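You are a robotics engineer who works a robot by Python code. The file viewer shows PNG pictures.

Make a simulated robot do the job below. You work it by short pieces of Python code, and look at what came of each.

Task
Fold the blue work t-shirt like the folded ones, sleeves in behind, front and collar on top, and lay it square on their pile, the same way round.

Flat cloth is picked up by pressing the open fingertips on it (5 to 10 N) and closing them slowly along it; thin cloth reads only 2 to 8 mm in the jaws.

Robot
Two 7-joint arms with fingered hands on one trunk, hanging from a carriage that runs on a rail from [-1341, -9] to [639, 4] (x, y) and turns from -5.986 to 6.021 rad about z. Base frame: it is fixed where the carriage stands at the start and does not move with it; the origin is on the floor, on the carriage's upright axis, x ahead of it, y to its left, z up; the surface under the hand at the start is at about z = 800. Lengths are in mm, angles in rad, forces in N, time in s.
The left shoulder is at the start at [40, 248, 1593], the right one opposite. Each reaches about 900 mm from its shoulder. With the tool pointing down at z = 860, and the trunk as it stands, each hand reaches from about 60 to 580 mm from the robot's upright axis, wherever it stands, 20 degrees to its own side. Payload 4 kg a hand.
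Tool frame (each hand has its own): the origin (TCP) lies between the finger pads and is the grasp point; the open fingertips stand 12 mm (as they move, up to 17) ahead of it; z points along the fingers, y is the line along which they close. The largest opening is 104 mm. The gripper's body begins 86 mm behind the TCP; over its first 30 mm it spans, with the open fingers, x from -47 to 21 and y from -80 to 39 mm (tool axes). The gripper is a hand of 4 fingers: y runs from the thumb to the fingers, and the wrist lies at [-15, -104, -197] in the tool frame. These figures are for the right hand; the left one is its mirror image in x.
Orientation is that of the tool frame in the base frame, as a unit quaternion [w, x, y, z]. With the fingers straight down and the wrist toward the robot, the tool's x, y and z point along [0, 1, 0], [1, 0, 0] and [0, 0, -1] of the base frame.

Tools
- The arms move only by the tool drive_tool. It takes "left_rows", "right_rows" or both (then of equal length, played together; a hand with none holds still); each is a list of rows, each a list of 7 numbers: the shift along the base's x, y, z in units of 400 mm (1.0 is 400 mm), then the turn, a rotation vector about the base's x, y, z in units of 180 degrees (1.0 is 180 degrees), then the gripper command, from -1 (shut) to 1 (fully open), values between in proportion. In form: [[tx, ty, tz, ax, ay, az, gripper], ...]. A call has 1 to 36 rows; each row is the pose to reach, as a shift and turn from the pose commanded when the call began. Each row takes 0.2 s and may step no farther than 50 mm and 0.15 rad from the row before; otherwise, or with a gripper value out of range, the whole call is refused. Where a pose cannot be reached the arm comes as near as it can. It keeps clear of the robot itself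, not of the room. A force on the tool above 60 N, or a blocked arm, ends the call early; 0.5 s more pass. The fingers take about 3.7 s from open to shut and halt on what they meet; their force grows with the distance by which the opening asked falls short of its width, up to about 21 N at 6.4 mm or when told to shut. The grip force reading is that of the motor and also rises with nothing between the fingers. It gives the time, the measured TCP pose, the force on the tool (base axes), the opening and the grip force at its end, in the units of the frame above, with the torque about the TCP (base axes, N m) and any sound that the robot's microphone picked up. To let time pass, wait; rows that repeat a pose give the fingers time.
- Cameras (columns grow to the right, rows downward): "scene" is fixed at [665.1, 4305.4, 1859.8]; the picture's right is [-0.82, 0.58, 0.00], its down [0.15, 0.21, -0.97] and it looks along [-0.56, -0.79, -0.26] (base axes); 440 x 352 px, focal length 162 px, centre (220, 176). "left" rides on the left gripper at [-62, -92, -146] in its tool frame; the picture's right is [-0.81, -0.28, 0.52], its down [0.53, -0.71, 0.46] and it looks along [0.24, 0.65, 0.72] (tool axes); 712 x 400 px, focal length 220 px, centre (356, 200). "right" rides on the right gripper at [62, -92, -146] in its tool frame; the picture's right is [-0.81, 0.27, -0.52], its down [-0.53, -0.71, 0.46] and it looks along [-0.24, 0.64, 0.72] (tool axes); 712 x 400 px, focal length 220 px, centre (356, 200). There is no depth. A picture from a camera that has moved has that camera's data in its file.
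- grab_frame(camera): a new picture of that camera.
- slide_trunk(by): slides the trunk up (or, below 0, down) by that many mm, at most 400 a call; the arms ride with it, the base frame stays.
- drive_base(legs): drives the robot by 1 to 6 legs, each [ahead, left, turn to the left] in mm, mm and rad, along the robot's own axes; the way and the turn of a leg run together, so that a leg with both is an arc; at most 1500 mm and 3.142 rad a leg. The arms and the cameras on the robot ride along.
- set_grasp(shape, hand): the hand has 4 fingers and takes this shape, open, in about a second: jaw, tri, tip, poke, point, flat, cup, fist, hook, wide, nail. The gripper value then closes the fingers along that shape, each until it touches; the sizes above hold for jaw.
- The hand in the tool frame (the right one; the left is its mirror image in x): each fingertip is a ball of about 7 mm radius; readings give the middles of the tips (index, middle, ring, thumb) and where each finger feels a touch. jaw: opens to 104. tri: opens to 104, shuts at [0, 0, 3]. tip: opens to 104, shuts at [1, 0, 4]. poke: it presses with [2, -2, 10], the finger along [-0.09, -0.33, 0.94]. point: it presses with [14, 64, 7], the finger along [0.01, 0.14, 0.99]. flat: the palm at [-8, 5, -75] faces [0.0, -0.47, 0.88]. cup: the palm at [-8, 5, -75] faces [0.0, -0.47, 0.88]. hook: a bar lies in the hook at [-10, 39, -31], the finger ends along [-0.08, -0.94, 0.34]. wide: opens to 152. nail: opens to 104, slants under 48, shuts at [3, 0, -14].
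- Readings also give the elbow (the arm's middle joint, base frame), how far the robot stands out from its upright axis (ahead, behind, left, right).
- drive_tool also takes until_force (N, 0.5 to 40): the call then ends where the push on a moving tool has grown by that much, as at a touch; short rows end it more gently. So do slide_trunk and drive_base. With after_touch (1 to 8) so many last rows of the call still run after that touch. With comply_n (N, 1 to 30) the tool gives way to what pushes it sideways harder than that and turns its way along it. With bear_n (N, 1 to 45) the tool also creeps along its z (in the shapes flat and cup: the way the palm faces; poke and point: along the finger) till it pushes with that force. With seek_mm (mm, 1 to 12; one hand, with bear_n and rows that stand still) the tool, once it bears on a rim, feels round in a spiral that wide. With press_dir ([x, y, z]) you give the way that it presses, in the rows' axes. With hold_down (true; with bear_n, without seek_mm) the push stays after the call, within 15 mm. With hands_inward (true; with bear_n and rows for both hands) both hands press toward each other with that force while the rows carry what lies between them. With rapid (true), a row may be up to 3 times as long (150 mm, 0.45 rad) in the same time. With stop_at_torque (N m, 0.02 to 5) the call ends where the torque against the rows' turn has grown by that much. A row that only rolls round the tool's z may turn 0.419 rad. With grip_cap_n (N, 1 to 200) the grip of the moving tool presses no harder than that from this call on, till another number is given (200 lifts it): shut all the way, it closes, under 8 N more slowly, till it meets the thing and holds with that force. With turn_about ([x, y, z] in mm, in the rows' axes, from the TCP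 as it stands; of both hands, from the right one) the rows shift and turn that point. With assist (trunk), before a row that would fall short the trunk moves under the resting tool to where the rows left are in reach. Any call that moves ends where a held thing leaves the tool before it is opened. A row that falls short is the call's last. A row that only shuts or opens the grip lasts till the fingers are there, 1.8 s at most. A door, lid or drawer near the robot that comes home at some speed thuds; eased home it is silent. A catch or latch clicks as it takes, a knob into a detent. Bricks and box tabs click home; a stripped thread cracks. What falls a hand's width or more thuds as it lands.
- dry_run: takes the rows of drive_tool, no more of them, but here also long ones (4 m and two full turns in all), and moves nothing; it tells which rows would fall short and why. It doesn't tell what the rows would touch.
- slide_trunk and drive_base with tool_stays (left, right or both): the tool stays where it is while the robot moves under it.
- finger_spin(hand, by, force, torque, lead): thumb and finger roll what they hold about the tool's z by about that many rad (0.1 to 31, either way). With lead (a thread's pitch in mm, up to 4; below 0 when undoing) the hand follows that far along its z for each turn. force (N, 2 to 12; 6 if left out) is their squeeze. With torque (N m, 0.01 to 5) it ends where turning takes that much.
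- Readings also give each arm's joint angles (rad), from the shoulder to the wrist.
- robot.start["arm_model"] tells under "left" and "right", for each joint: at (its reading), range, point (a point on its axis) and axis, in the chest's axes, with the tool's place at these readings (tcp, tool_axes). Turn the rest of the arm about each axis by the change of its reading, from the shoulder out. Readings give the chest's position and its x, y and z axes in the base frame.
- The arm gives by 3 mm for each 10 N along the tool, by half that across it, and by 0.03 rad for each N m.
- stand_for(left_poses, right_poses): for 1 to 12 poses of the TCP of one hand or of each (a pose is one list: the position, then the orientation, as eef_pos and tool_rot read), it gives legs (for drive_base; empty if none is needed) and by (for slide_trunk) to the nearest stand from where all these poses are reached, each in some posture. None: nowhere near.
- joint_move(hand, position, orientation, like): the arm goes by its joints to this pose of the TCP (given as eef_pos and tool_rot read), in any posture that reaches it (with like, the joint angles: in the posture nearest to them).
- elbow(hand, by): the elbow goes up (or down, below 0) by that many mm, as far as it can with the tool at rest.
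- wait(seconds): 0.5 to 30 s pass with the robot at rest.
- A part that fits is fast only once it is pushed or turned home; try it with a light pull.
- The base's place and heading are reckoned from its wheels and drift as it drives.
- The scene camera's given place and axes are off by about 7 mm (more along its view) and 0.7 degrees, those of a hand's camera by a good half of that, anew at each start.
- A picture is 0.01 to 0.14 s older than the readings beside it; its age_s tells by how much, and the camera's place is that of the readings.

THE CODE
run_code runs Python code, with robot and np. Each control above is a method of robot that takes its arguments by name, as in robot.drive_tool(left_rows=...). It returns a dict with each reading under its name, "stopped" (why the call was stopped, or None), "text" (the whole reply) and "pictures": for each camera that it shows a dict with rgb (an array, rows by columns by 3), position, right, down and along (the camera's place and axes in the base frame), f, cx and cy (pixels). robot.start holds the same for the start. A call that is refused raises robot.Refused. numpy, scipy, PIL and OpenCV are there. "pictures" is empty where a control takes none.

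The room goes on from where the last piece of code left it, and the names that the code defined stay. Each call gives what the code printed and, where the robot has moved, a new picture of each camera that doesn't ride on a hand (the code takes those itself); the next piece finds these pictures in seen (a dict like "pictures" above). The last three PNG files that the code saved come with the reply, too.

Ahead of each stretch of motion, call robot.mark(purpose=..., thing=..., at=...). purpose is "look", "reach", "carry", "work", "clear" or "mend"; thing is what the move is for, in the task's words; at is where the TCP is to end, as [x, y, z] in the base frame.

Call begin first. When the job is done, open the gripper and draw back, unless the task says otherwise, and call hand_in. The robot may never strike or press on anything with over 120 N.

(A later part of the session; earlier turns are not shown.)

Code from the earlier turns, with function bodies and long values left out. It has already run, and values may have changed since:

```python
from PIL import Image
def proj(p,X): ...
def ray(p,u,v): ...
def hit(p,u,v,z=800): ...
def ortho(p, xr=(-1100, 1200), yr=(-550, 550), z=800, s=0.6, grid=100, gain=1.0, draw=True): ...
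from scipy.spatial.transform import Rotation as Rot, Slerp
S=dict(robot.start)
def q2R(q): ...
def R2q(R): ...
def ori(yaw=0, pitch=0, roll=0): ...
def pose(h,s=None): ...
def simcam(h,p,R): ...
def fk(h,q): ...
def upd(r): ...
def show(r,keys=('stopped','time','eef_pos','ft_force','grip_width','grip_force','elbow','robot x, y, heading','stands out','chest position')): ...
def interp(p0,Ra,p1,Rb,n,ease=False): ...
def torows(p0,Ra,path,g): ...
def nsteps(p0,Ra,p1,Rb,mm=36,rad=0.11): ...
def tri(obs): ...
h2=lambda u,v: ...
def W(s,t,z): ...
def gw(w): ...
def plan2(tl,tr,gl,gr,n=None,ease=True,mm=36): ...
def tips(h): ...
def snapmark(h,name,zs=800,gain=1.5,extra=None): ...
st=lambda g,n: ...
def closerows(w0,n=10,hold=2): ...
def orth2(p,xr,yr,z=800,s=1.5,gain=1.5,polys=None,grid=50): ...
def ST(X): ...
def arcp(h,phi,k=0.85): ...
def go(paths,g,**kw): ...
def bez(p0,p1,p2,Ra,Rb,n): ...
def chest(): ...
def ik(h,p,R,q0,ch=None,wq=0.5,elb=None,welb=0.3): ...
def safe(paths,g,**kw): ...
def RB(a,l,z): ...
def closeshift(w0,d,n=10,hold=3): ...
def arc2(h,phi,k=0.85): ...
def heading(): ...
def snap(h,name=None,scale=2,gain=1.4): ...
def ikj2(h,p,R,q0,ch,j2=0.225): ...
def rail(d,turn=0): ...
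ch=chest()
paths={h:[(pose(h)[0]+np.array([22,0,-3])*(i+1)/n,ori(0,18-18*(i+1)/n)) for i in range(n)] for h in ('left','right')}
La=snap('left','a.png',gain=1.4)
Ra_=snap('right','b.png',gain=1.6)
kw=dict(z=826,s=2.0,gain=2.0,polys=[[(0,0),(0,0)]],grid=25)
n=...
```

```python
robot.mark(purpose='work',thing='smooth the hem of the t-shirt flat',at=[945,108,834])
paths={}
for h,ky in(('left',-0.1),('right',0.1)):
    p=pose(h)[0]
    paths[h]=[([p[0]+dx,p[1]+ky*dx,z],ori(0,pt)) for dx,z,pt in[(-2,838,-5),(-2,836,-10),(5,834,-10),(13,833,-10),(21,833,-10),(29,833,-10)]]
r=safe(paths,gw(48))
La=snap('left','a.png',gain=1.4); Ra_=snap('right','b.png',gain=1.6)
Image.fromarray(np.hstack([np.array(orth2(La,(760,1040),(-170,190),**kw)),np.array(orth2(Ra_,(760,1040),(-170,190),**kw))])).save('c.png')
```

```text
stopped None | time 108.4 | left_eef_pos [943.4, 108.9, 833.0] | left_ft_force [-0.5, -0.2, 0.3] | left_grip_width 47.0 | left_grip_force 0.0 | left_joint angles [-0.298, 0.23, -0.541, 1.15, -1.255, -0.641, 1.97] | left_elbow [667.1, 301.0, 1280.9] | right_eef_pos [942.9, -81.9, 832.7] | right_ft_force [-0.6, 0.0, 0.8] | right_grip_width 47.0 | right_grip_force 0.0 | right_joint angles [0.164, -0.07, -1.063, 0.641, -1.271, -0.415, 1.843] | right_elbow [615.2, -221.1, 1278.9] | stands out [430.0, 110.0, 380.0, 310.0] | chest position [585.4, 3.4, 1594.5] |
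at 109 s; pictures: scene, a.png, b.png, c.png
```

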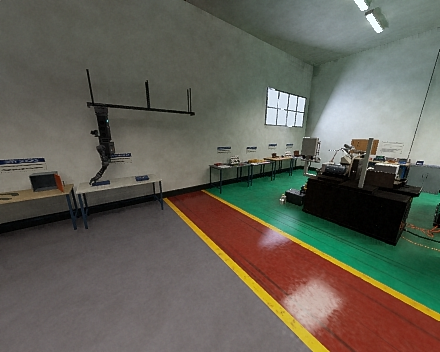

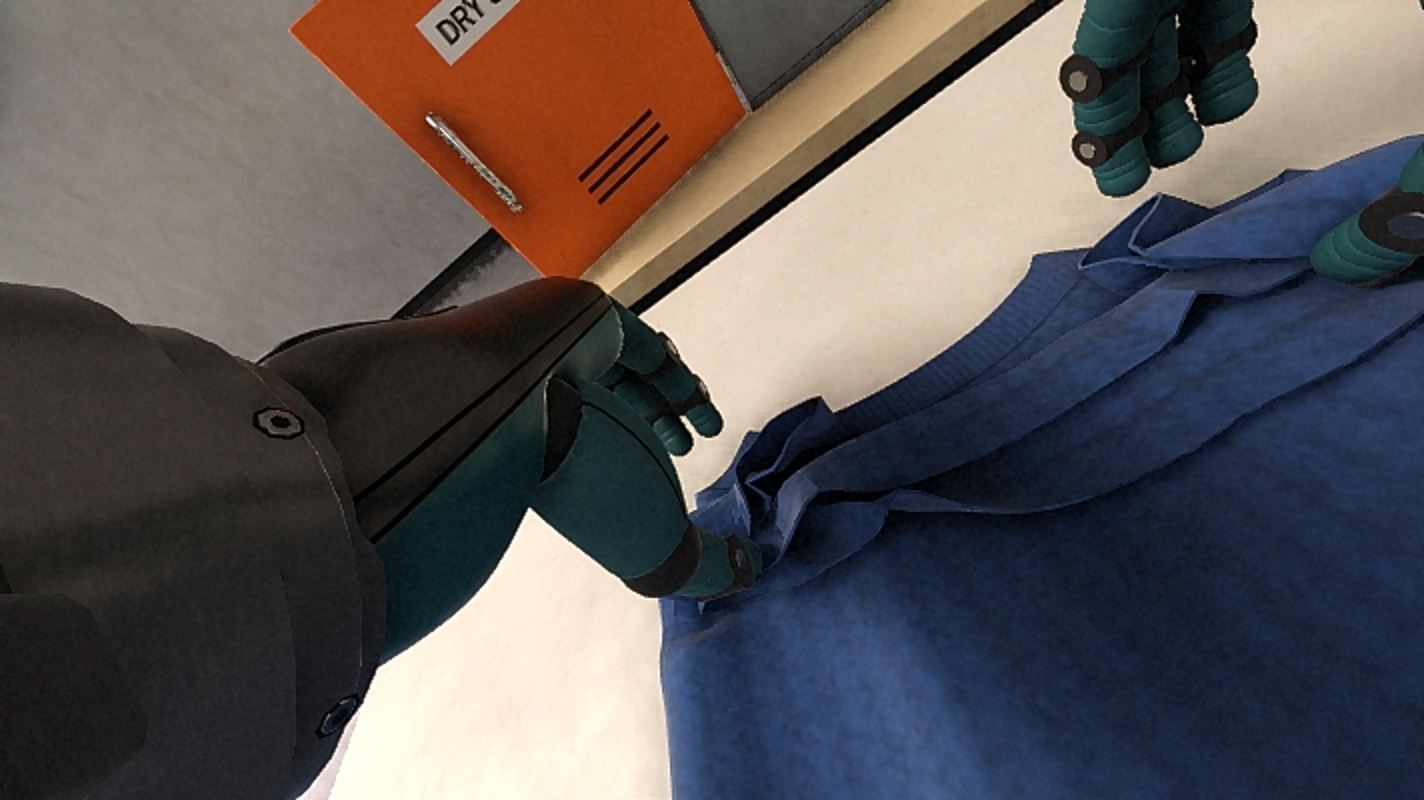

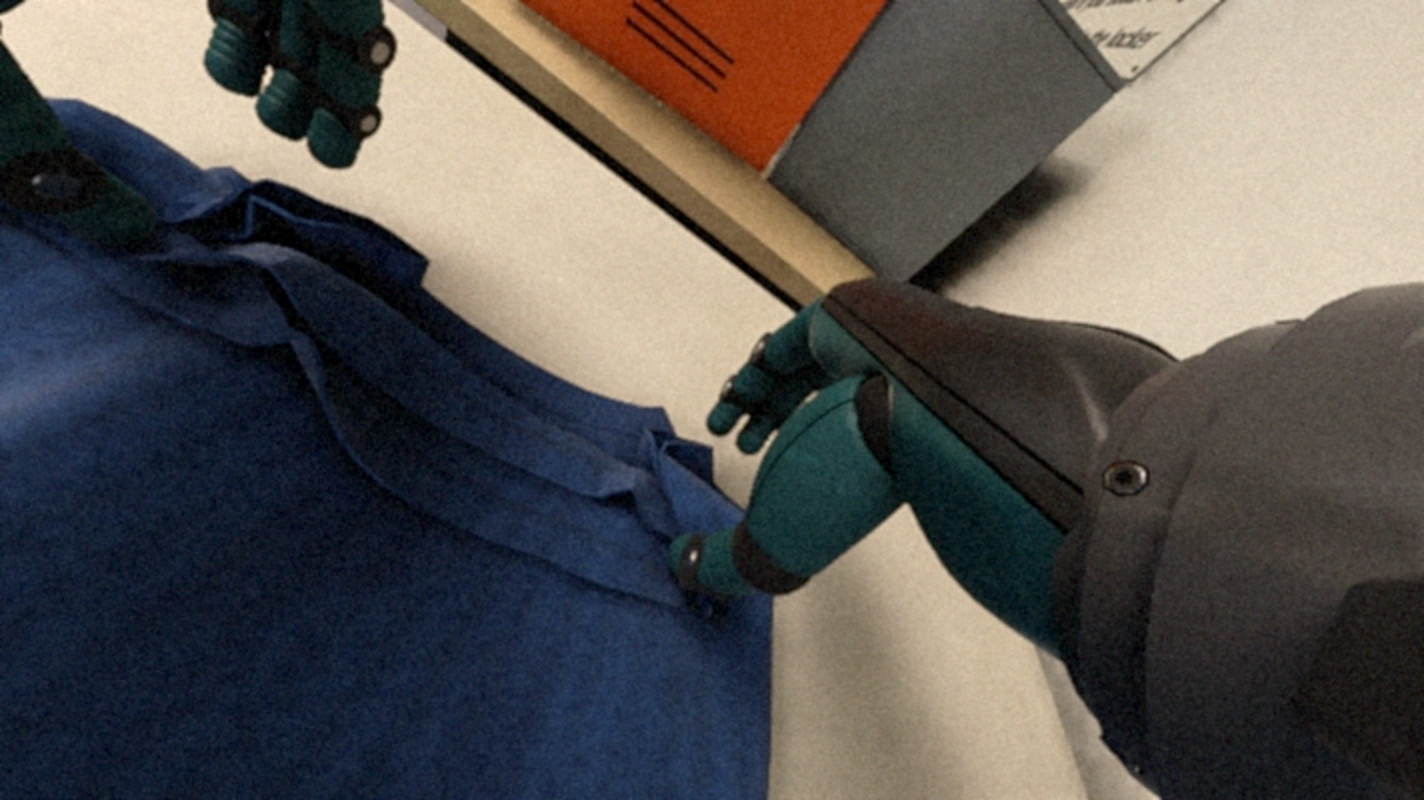

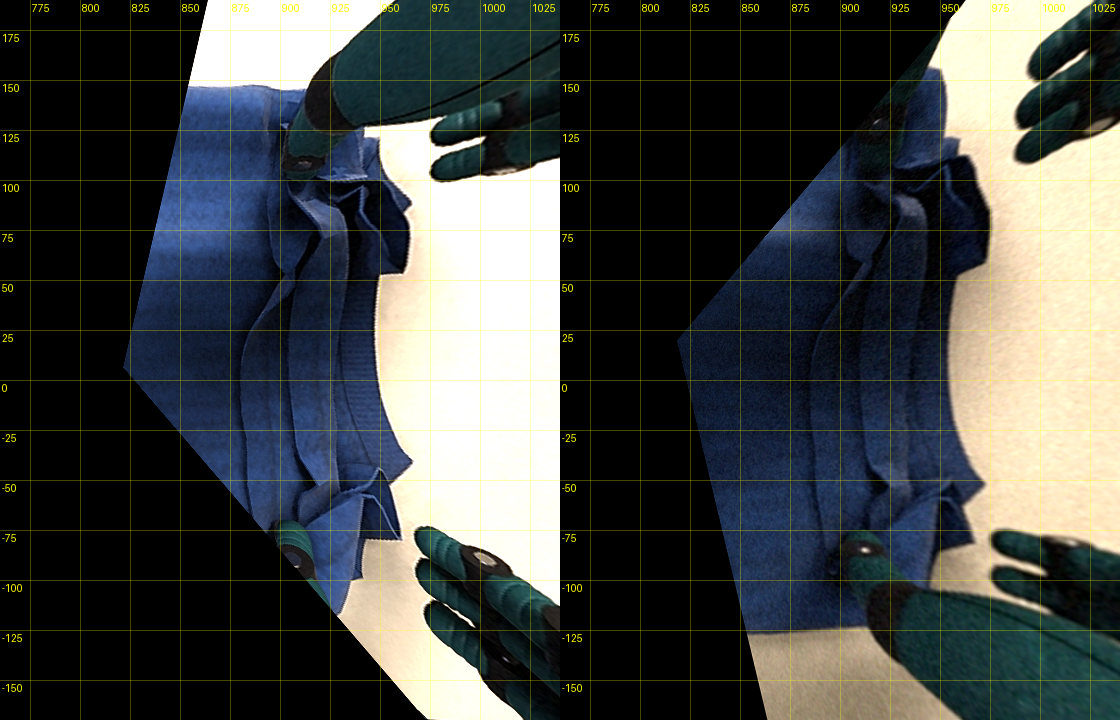

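```python
SY={'left':-18,'right':18}
robot.mark(purpose='work',thing='smooth the hem of the t-shirt flat',at=[903,74,830])
paths={}
for h,T in(('left',[859,88,838]),('right',[859,-66,838])):
    p,R=pose(h); T=np.array(T,float); Rb=ori(SY[h],3)
    sl=Slerp([0,1],Rot.concatenate([R,Rb]))
    wp=[p+[-3,0,14],p+[-12,0,30],0.7*p+0.3*T+[0,0,36],0.45*p+0.55*T+[0,0,36],0.2*p+0.8*T+[0,0,32],T+[4,0,24],T+[0,0,12],T]
    paths[h]=[(w,sl((i+1)/8)) for i,w in enumerate(wp)]
r=safe(paths,gw(14))
if r:
    r=upd(robot.drive_tool(left_rows=st(gw(14),5),right_rows=st(gw(14),5),bear_n=5)); show(r)
    La=snap('left','a.png',gain=1.4); Ra_=snap('right','b.png',gain=1.6)
```

```text
stopped None | time 111.6 | left_eef_pos [859.1, 87.9, 837.9] | left_ft_force [-0.2, 0.2, 0.3] | left_grip_width 12.2 | left_grip_force 0.1 | left_joint angles [-0.389, 0.347, -0.646, 1.361, -0.801, -0.545, 1.403] | left_elbow [655.0, 342.0, 1296.0] | right_eef_pos [859.8, -65.3, 838.1] | right_ft_force [-0.2, 0.1, 0.1] | right_grip_width 13.1 | right_grip_force 0.1 | right_joint angles [0.147, 0.169, -1.278, 1.037, -0.377, -0.457, 0.955] | right_elbow [579.3, -287.1, 1274.0] | stands out [340.0, 140.0, 420.0, 360.0] | chest position [585.5, 3.3, 1593.8] | 
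stopped None | time 113.0 | left_eef_pos [858.9, 87.4, 829.8] | left_ft_force [0.0, 0.0, 0.4] | left_grip_width 12.2 | left_grip_force 0.2 | left_elbow [654.9, 336.0, 1294.1] | right_eef_pos [859.4, -66.0, 828.2] | right_ft_force [-0.4, 0.0, 1.1] | right_grip_width 13.1 | right_grip_force 0.0 | right_elbow [582.1, -278.8, 1272.8] | robot x, y, heading [585.5, 2.7, -0.362] | stands out [340.0, 140.0, 420.0, 350.0] | chest position [585.5, 3.4, 1593.8] |
at 113 s; pictures: scene, a.png, b.png
```

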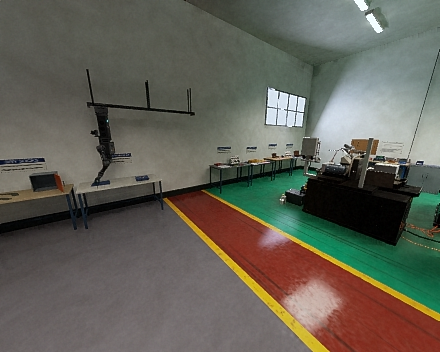

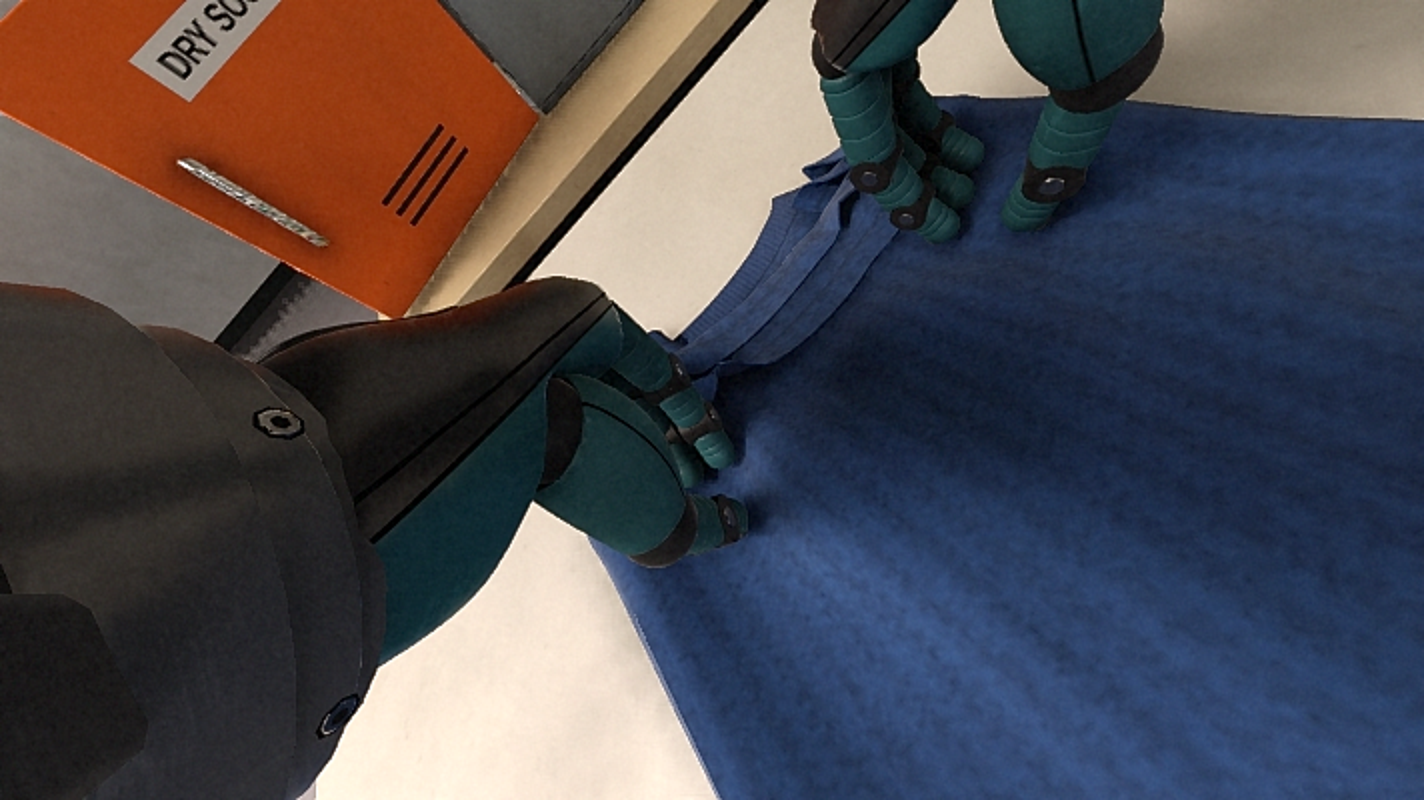

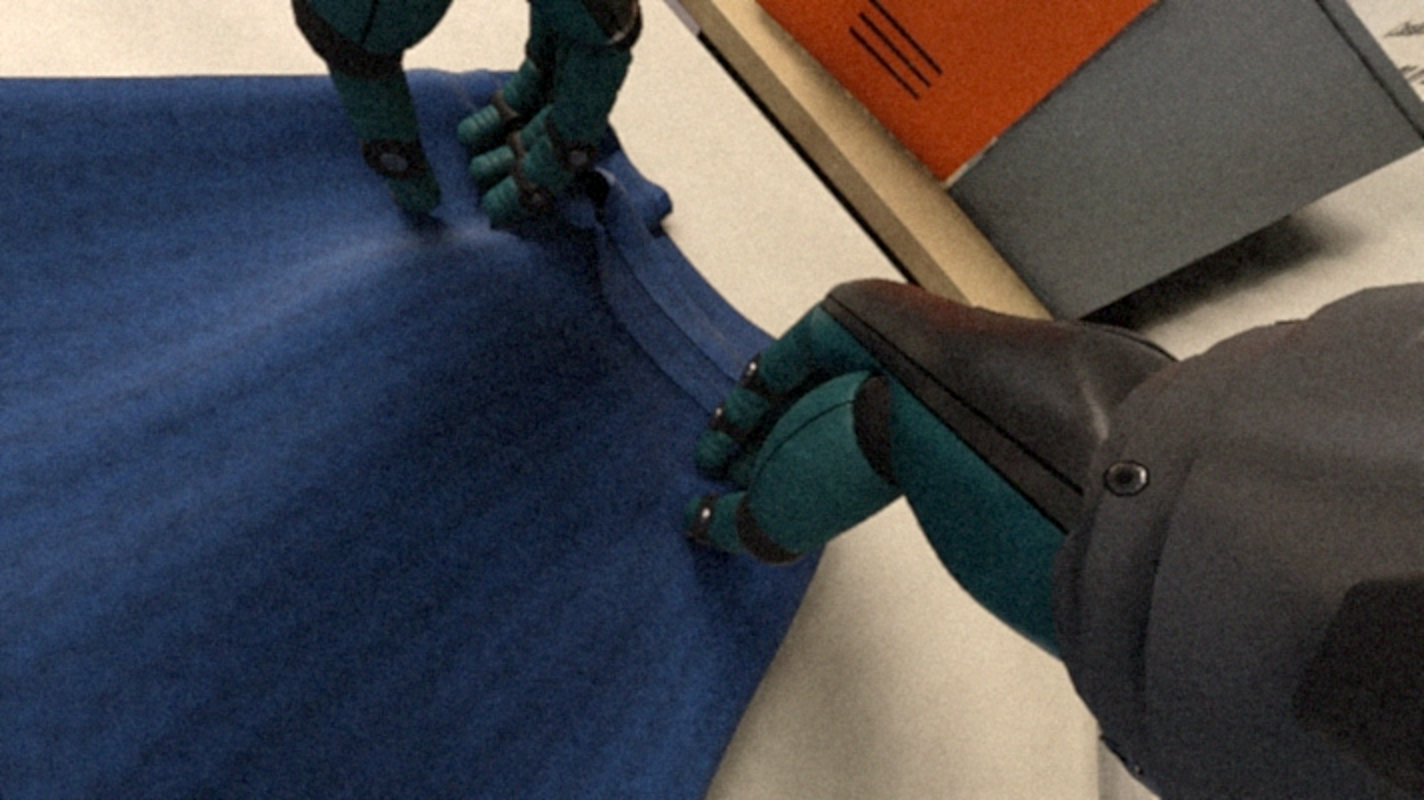

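```python
rows={}
for h in('left','right'):
    p,R=pose(h); d=ori(SY[h]).apply([0,1,0]); path=[];g=[]
    for i in range(4): path.append((p,ori(SY[h],3-(i+1)))); g.append(gw(14))
    for i in range(1,19):
        w=14+(103-14)*i/18; path.append((p+d*(w-14)/2,ori(SY[h],-1-1.0*i/18))); g.append(gw(w))
    rows[h+'_rows']=torows(p,R,path,g)
r=upd(robot.drive_tool(**rows,bear_n=4)); show(r,('stopped','eef_pos','ft_force','grip_width','elbow','stands out'))
La=snap('left','a.png',gain=1.4); Ra_=snap('right','b.png',gain=1.6)
kw['z']=818
Image.fromarray(np.hstack([np.array(orth2(La,(760,1040),(-170,190),**kw)),np.array(orth2(Ra_,(760,1040),(-170,190),**kw))])).save('c.png')
```

```text
stopped None | left_eef_pos [901.1, 74.4, 817.4] | left_ft_force [-1.1, 0.3, 1.6] | left_grip_width 93.1 | left_elbow [668.0, 306.0, 1282.0] | right_eef_pos [901.1, -51.8, 820.1] | right_ft_force [-0.1, -0.1, 1.6] | right_grip_width 95.7 | right_elbow [606.1, -235.1, 1276.0] | stands out [390.0, 110.0, 390.0, 310.0] |
at 119 s; pictures: scene, a.png, b.png, c.png
```

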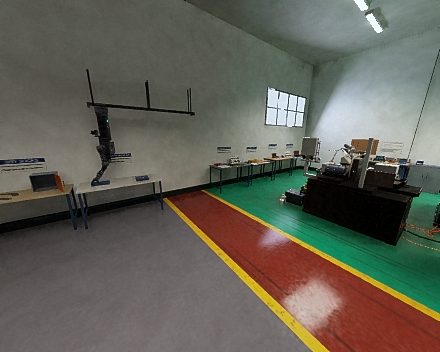

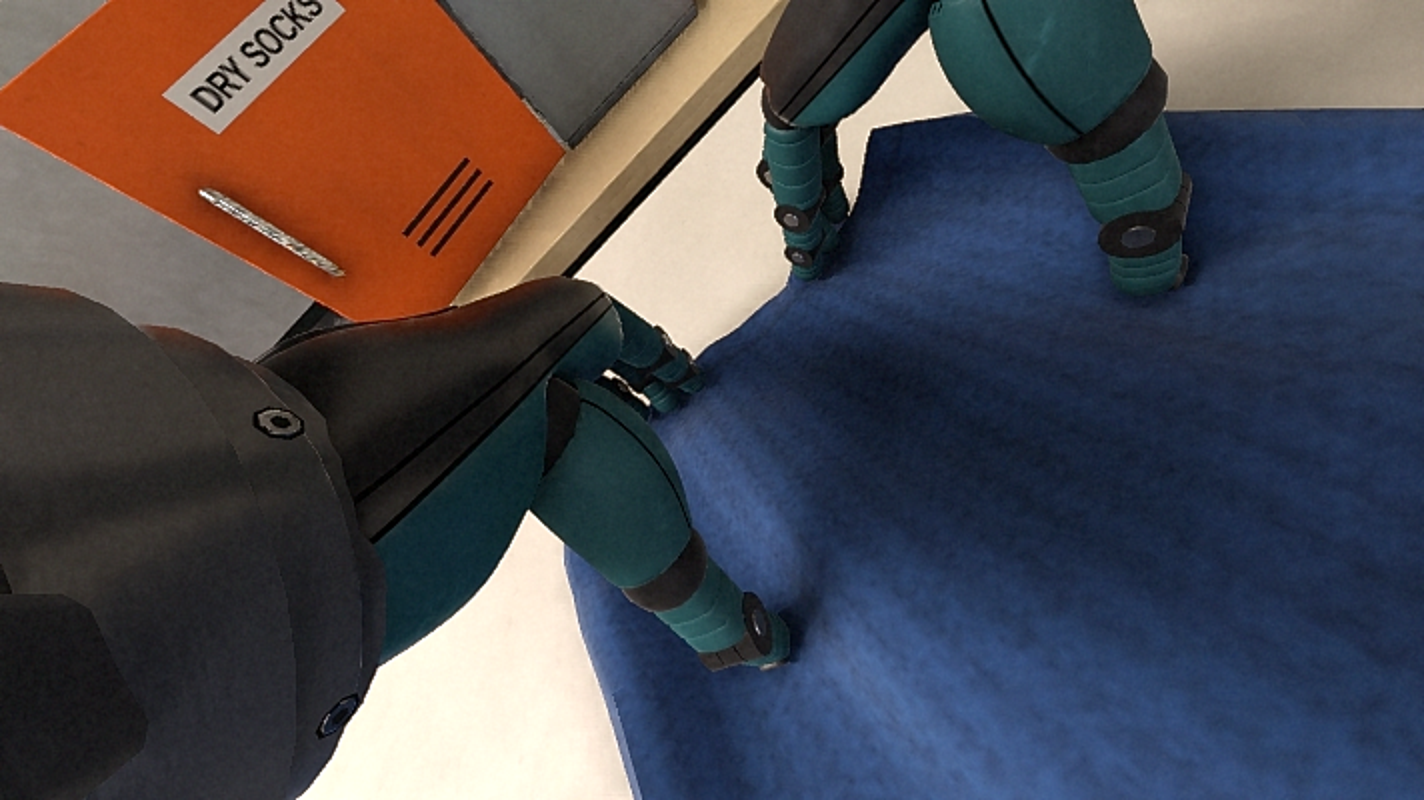

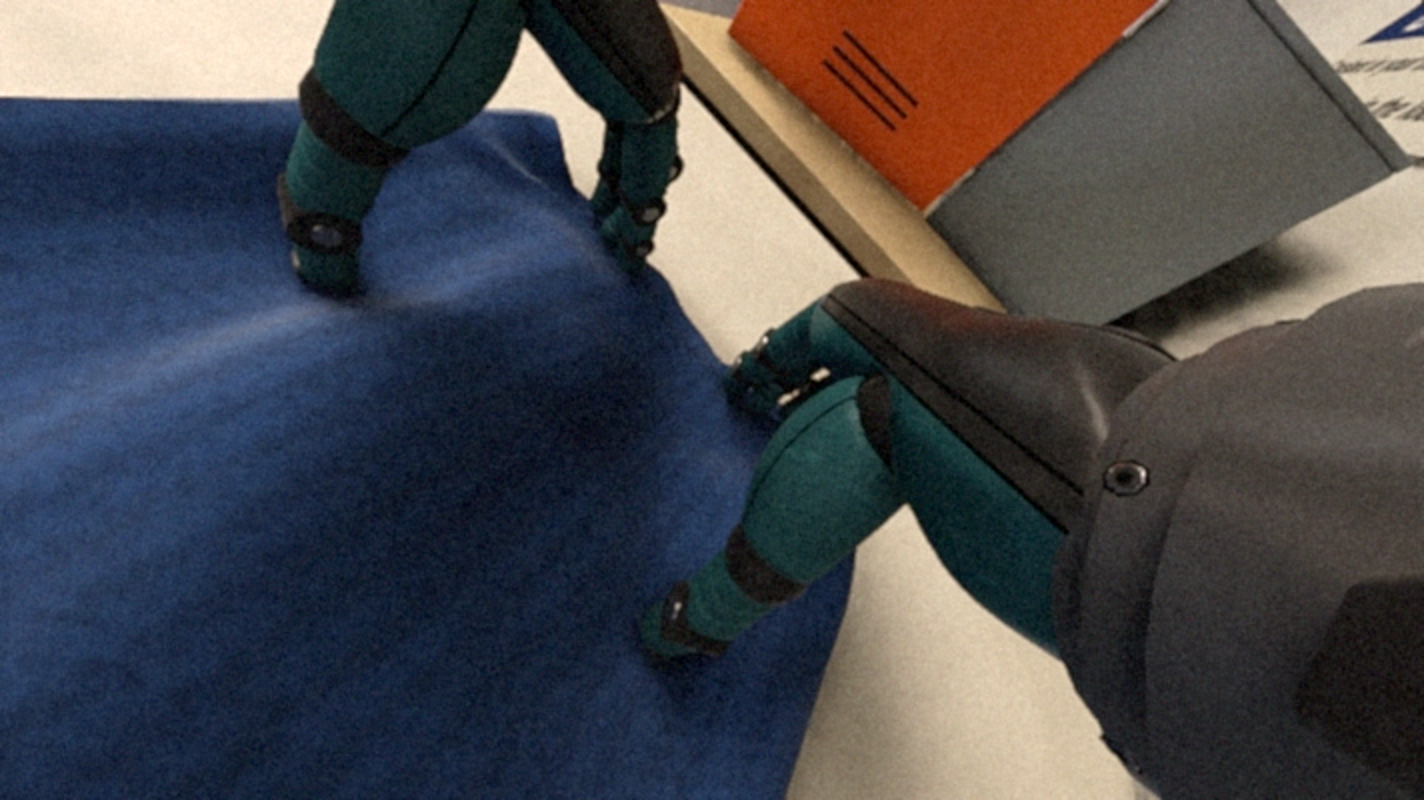

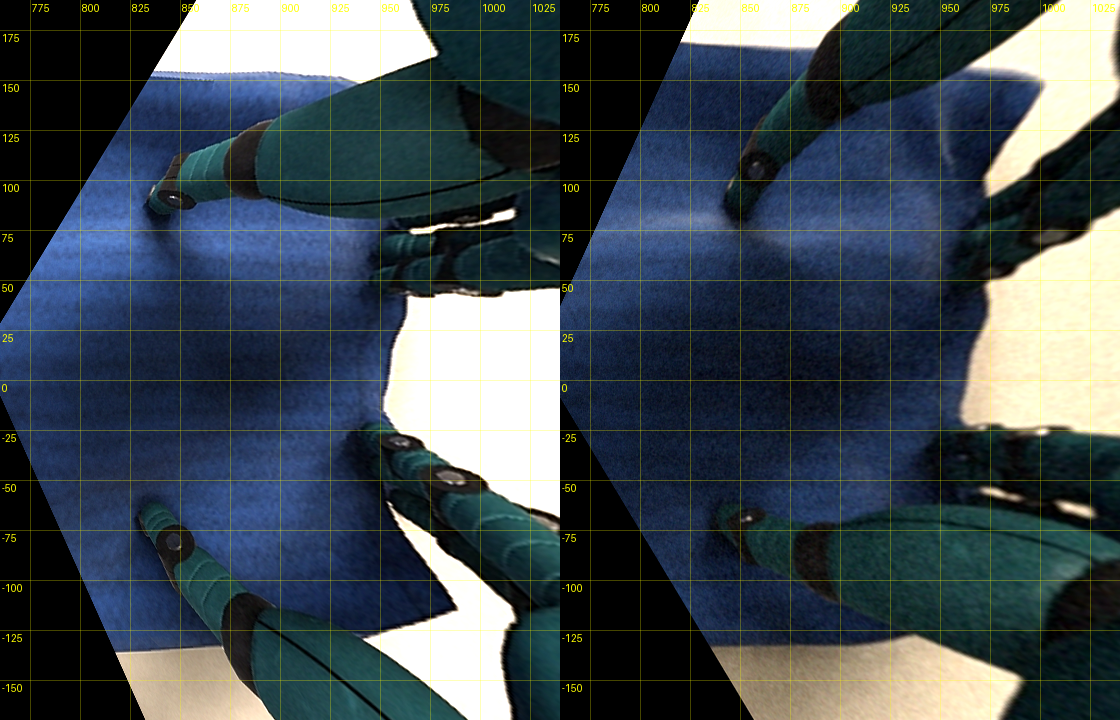

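```python
qL=np.array([-0.3,0.22,-0.5,1.3,-0.5,-0.6,0.8]); qR=qL.copy()
for hd,xr in((20,320),(25,320),(30,330),(35,330)):
    print('heading',hd,xr)
    for (x,z,pit,tz) in((655,815,0,1593),(690,900,5,1593),(740,1000,10,1593),(800,1100,15,1593),(830,1160,20,1593)):
        ch=(np.array([xr,2,tz*1.]),Rot.from_euler('z',hd,degrees=True))
        q,e,pts=ikj2('right',[x,-85,z],ori(0,pit),qR,ch)
        ql,el,ptl=ikj2('left',[x,105,z],ori(0,pit),qL,ch)
        print('  ',x,z,'err',round(e,1),'elbow',pts[3].round(),q,'| left',round(el,1),ql)
print('lay-down, heading 87')
for (y,z,pit) in((300,1190,20),(100,1190,30),(-20,1190,40),(-110,1190,45),(-110,1190,25),(-110,1190,60),(-60,1100,45),(50,980,45),(225,865,45)):
    ch=(np.array([-15,0,1640.]),Rot.from_euler('z',87,degrees=True))
    q,e,pts=ikj2('right',[80,y,z],ori(87,pit),np.array([-0.7,0.5,-0.5,2.1,0,-1.2,0.4]),ch,j2=0.5)
    print(y,z,pit,round(e,1),pts[3].round(),pts[5].round(),q)
```

```text
heading 20 320
   655 815 err 0.0 elbow [ 411. -288. 1276.] [-0.25  0.22 -0.6   1.14 -0.91 -0.63  1.69] | left 1.1 [ 0.36  0.03 -1.57  0.71 -0.53 -0.52  1.7 ]
   690 900 err 0.0 elbow [ 380. -306. 1285.] [-0.37  0.22 -0.38  1.55 -0.48 -0.77  1.08] | left 0.1 [ 0.5   0.19 -1.57  1.14 -0.04 -0.76  1.3 ]
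   740 1000 err 0.0 elbow [ 393. -305. 1283.] [-0.34  0.23 -0.25  1.84 -0.19 -1.09  0.74] | left 0.0 [ 0.6   0.22 -1.41  1.35  0.25 -1.01  1.  ]
   800 1100 err 0.0 elbow [ 453. -286. 1274.] [-0.14  0.23 -0.15  1.96 -0.   -1.45  0.57] | left 0.2 [ 0.97  0.18 -1.57  1.35  0.68 -1.12  1.  ]
   830 1160 err 0.0 elbow [ 507. -268. 1277.] [ 0.04  0.23 -0.11  1.95  0.09 -1.7   0.5 ] | left 0.4 [ 1.13  0.12 -1.57  1.27  0.93 -1.2   0.9 ]
heading 25 320
   655 815 err 0.0 elbow [ 420. -289. 1280.] [-0.31  0.22 -0.52  1.17 -0.94 -0.64  1.74] | left 1.9 [ 0.36 -0.05 -1.57  0.61 -0.55 -0.45  1.65]
   690 900 err 0.0 elbow [ 389. -309. 1292.] [-0.44  0.22 -0.31  1.59 -0.5  -0.77  1.13] | left 0.4 [ 0.5   0.12 -1.57  1.07 -0.02 -0.72  1.21]
   740 1000 err 0.0 elbow [ 398. -310. 1290.] [-0.42  0.23 -0.17  1.89 -0.19 -1.08  0.77] | left 0.3 [ 0.71  0.14 -1.57  1.28  0.34 -0.96  1.03]
   800 1100 err 0.0 elbow [ 454. -288. 1277.] [-0.23  0.23 -0.05  2.02  0.   -1.45  0.57] | left 0.6 [ 0.97  0.07 -1.57  1.26  0.69 -1.11  0.92]
   830 1160 err 0.0 elbow [ 506. -265. 1276.] [-0.05  0.23  0.01  2.02  0.09 -1.7   0.5 ] | left 0.9 [ 1.13 -0.   -1.57  1.16  0.94 -1.19  0.82]
heading 30 330
   655 815 err 0.0 elbow [ 437. -291. 1286.] [-0.38  0.22 -0.48  1.21 -0.98 -0.66  1.82] | left 2.4 [ 0.35 -0.1  -1.57  0.57 -0.58 -0.41  1.61]
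   690 900 err 0.0 elbow [ 405. -316. 1303.] [-0.52  0.22 -0.27  1.63 -0.54 -0.76  1.21] | left 0.6 [ 0.48  0.07 -1.57  1.03 -0.02 -0.7   1.13]
   740 1000 err 0.0 elbow [ 410. -319. 1303.] [-0.52  0.23 -0.11  1.94 -0.21 -1.06  0.83] | left 0.5 [ 0.69  0.08 -1.57  1.24  0.33 -0.95  0.96]
   800 1100 err 0.0 elbow [ 458. -295. 1285.] [-0.34  0.23  0.03  2.1   0.01 -1.43  0.61] | left 0.9 [ 0.95 -0.01 -1.57  1.22  0.68 -1.11  0.86]
   830 1160 err 0.0 elbow [ 508. -269. 1277.] [-0.16  0.23  0.11  2.11  0.1  -1.7   0.51] | left 1.4 [ 1.11 -0.1  -1.57  1.11  0.93 -1.19  0.77]
heading 35 330
   655 815 err 0.0 elbow [ 450. -290. 1292.] [-0.44  0.22 -0.43  1.23 -1.   -0.68  1.88] | left 4.3 [ 0.34 -0.19 -1.57  0.45 -0.62 -0.34  1.58]
   690 900 err 0.0 elbow [ 419. -319. 1312.] [-0.59  0.22 -0.22  1.65 -0.56 -0.76  1.29] | left 1.0 [ 0.48 -0.01 -1.57  0.96  0.   -0.66  1.03]
   740 1000 err 0.0 elbow [ 420. -325. 1315.] [-0.6   0.23 -0.05  1.98 -0.2  -1.03  0.88] | left 0.9 [ 0.68 -0.01 -1.57  1.16  0.34 -0.93  0.88]
   800 1100 err 0.0 elbow [ 462. -302. 1294.] [-0.44  0.23  0.12  2.15  0.03 -1.41  0.63] | left 1.4 [ 0.93 -0.12 -1.57  1.12  0.69 -1.09  0.78]
   830 1160 err 0.0 elbow [ 508. -272. 1281.] [-0.26  0.23  0.22  2.17  0.13 -1.69  0.52] | left 2.1 [ 1.1  -0.22 -1.57  0.99  0.93 -1.17  0.69]
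lay-down, heading 87
300 1190 20 0.0 [ 372.   62. 1346.] [  93.  269. 1411.] [ 0.08  0.5  -0.86  2.2   0.14 -1.67  0.97]
100 1190 30 0.0 [ 363. -120. 1379.] [  95.  107. 1413.] [-0.56  0.5  -0.83  2.48 -0.22 -1.68  0.89]
-20 1190 40 2.1 [ 359. -205. 1448.] [  96.   26. 1407.] [-0.94  0.5  -0.81  2.5  -0.36 -1.57  0.87]
-110 1190 45 0.5 [ 381. -231. 1503.] [  98.  -45. 1403.] [-1.14  0.58 -0.84  2.47 -0.45 -1.43  0.97]
-110 1190 25 1.1 [ 417. -214. 1518.] [  93. -122. 1413.] [-1.14  0.72 -1.07  2.39 -0.96 -1.28  1.34]
-110 1190 60 0.0 [ 359. -217. 1464.] [ 101.    8. 1379.] [-1.01  0.5  -0.75  2.43 -0.1  -1.67  0.86]
-60 1100 45 0.0 [ 360. -196. 1438.] [  98.    5. 1313.] [-0.89  0.5  -0.77  2.23 -0.23 -1.38  0.91]
50 980 45 0.0 [ 364.  -55. 1352.] [  98.  115. 1193.] [-0.31  0.5  -0.98  1.77  0.13 -1.26  1.01]
225 865 45 1.2 [ 289.  158. 1346.] [  99.  289. 1079.] [ 0.43  0.24 -1.57  0.92  0.79 -0.85  0.98]
at 119 s; pictures: none, as the robot has not moved
```

```python
robot.mark(purpose='clear',thing='folded t-shirt',at=[945,105,890])
paths={}
for h,T in(('left',[950,112,890]),('right',[950,-92,890])):
    p,R=pose(h); paths[h]=bez(p,p+[0,0,50],T,R,ori(SY[h]*0.3,6),6)
r=safe(paths,gw(80))
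c,Rc=chest(); e=Rc.inv().apply(np.array(S['right_elbow'])-c); print(e,np.hypot(*e[:2]))
La=snap('left','a.png',gain=1.4); Ra_=snap('right','b.png',gain=1.6)
```

```text
stopped None | time 121.0 | left_eef_pos [949.9, 112.0, 889.1] | left_ft_force [-0.2, -0.3, 0.5] | left_grip_width 81.0 | left_grip_force 0.1 | left_joint angles [-0.321, 0.433, -0.541, 1.539, -0.374, -0.749, 1.199] | left_elbow [689.2, 359.9, 1298.9] | right_eef_pos [950.3, -92.0, 890.3] | right_ft_force [-0.3, 0.2, 0.0] | right_grip_width 79.4 | right_grip_force 0.0 | right_joint angles [0.26, 0.117, -1.162, 1.082, -0.122, -0.67, 0.829] | right_elbow [621.0, -286.1, 1282.0] | stands out [450.0, 110.0, 450.0, 340.0] | chest position [585.4, 3.4, 1593.8] | 
[ 136.   -258.06 -311.78] 291.7053081904932
at 121 s; pictures: scene, a.png, b.png
```

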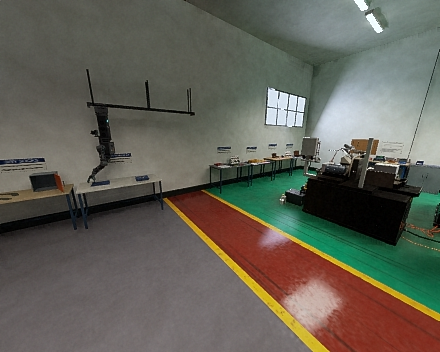

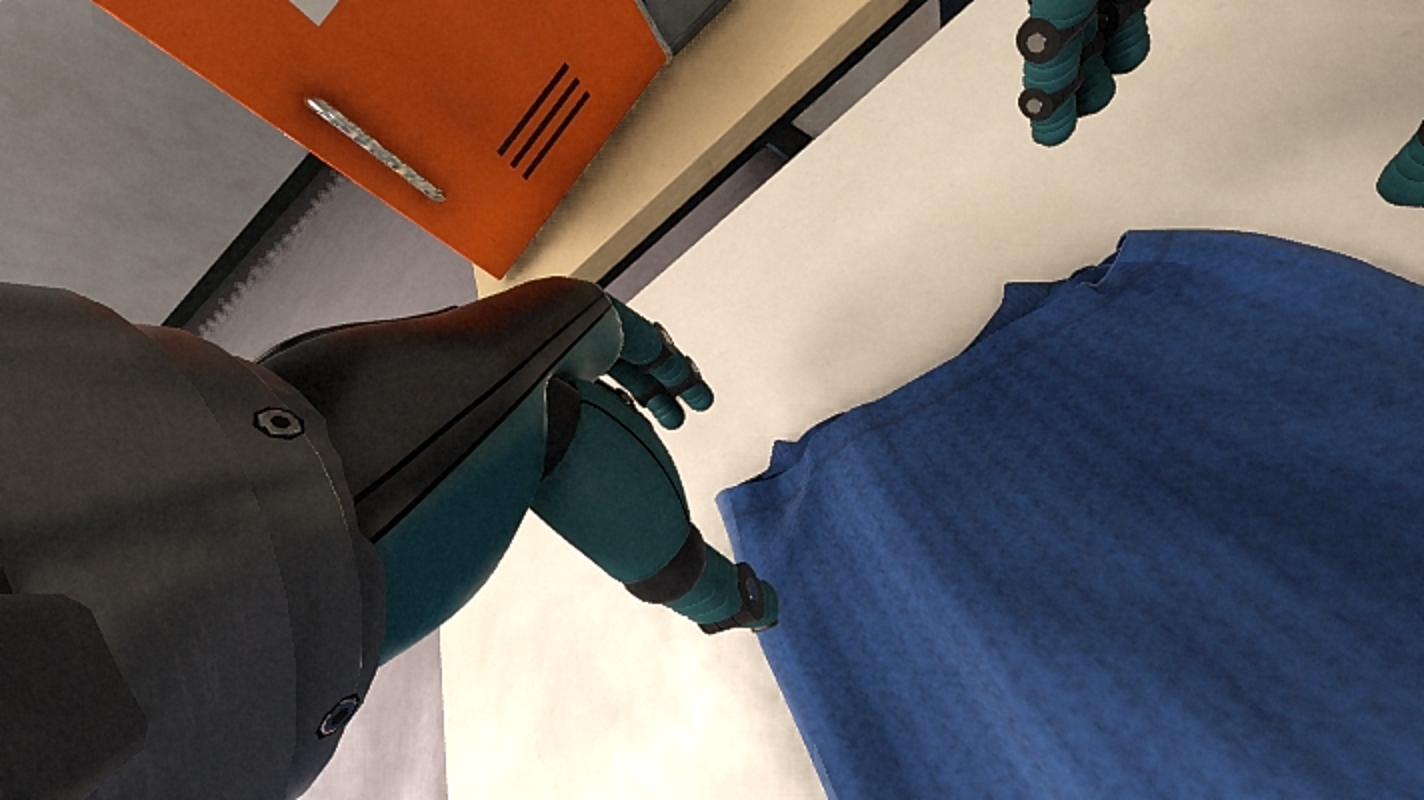

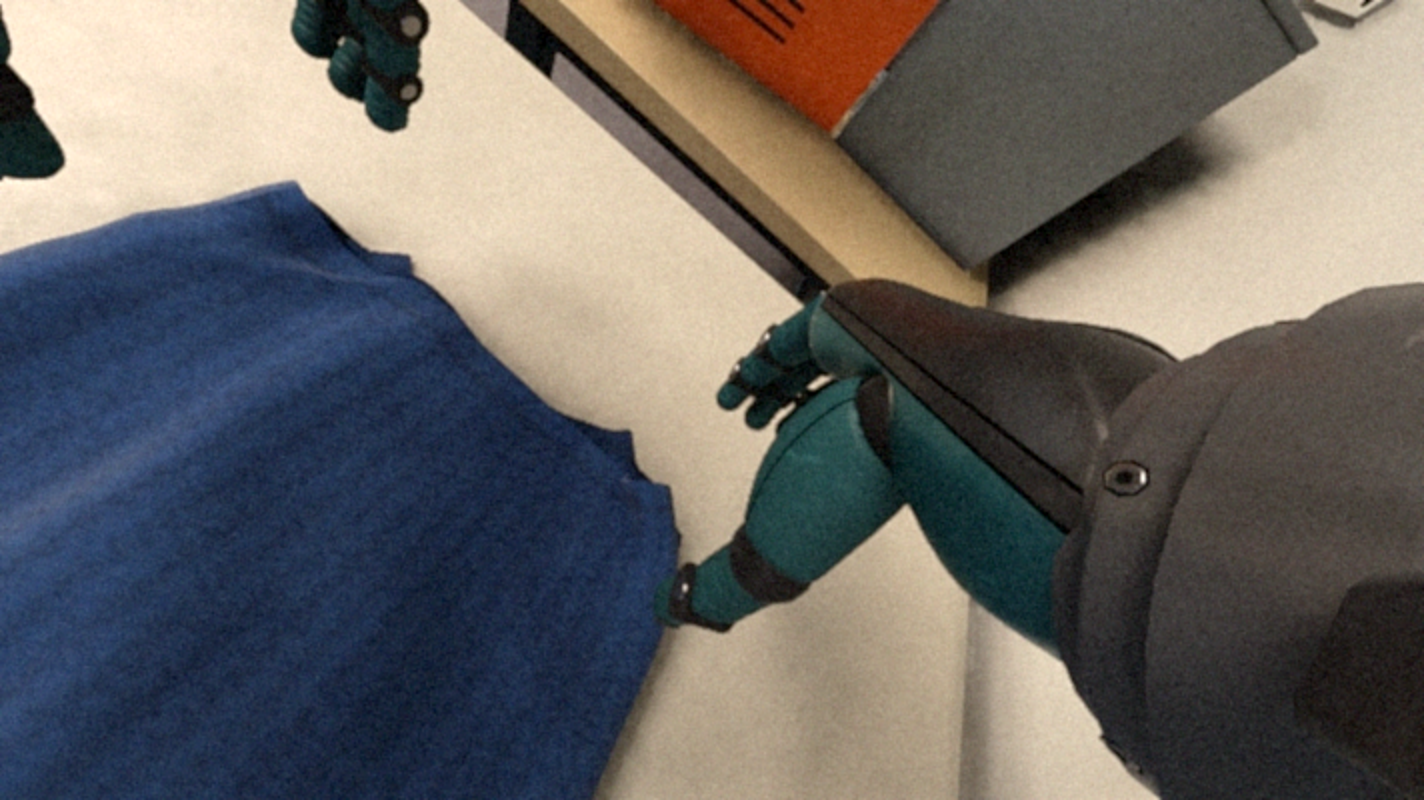

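```python
Lh,Rh=La,Ra_
robot.mark(purpose='reach',thing='fold end of the folded t-shirt',at=[660,105,820])
r=upd(robot.drive_base(legs=[rail(-420)])); show(r)
La=snap('left','a.png',gain=1.4); Ra_=snap('right','b.png',gain=1.6)
kw=dict(z=815,s=1.5,gain=1.8,polys=[[(0,0),(0,0)]],grid=50)
top=np.hstack([np.array(orth2(La,(580,1020),(-170,190),**kw)),np.array(orth2(Ra_,(580,1020),(-170,190),**kw))])
bot=np.hstack([np.array(orth2(Lh,(580,1020),(-170,190),**kw)),np.array(orth2(Rh,(580,1020),(-170,190),**kw))])
Image.fromarray(np.vstack([top,bot])).save('c.png')
```

```text
stopped None | time 123.8 | left_eef_pos [528.0, 109.5, 889.3] | left_ft_force [-0.3, 0.0, 0.7] | left_grip_width 81.0 | left_grip_force 0.1 | left_elbow [266.0, 357.0, 1299.2] | right_eef_pos [528.3, -94.1, 890.1] | right_ft_force [-0.2, 0.1, -0.1] | right_grip_width 79.4 | right_grip_force 0.1 | right_elbow [198.9, -288.9, 1282.1] | robot x, y, heading [164.9, 2.1, -0.36] | stands out [450.0, 110.0, 450.0, 340.0] | chest position [163.6, 1.0, 1593.5] |
at 124 s; pictures: scene, a.png, b.png, c.png
```

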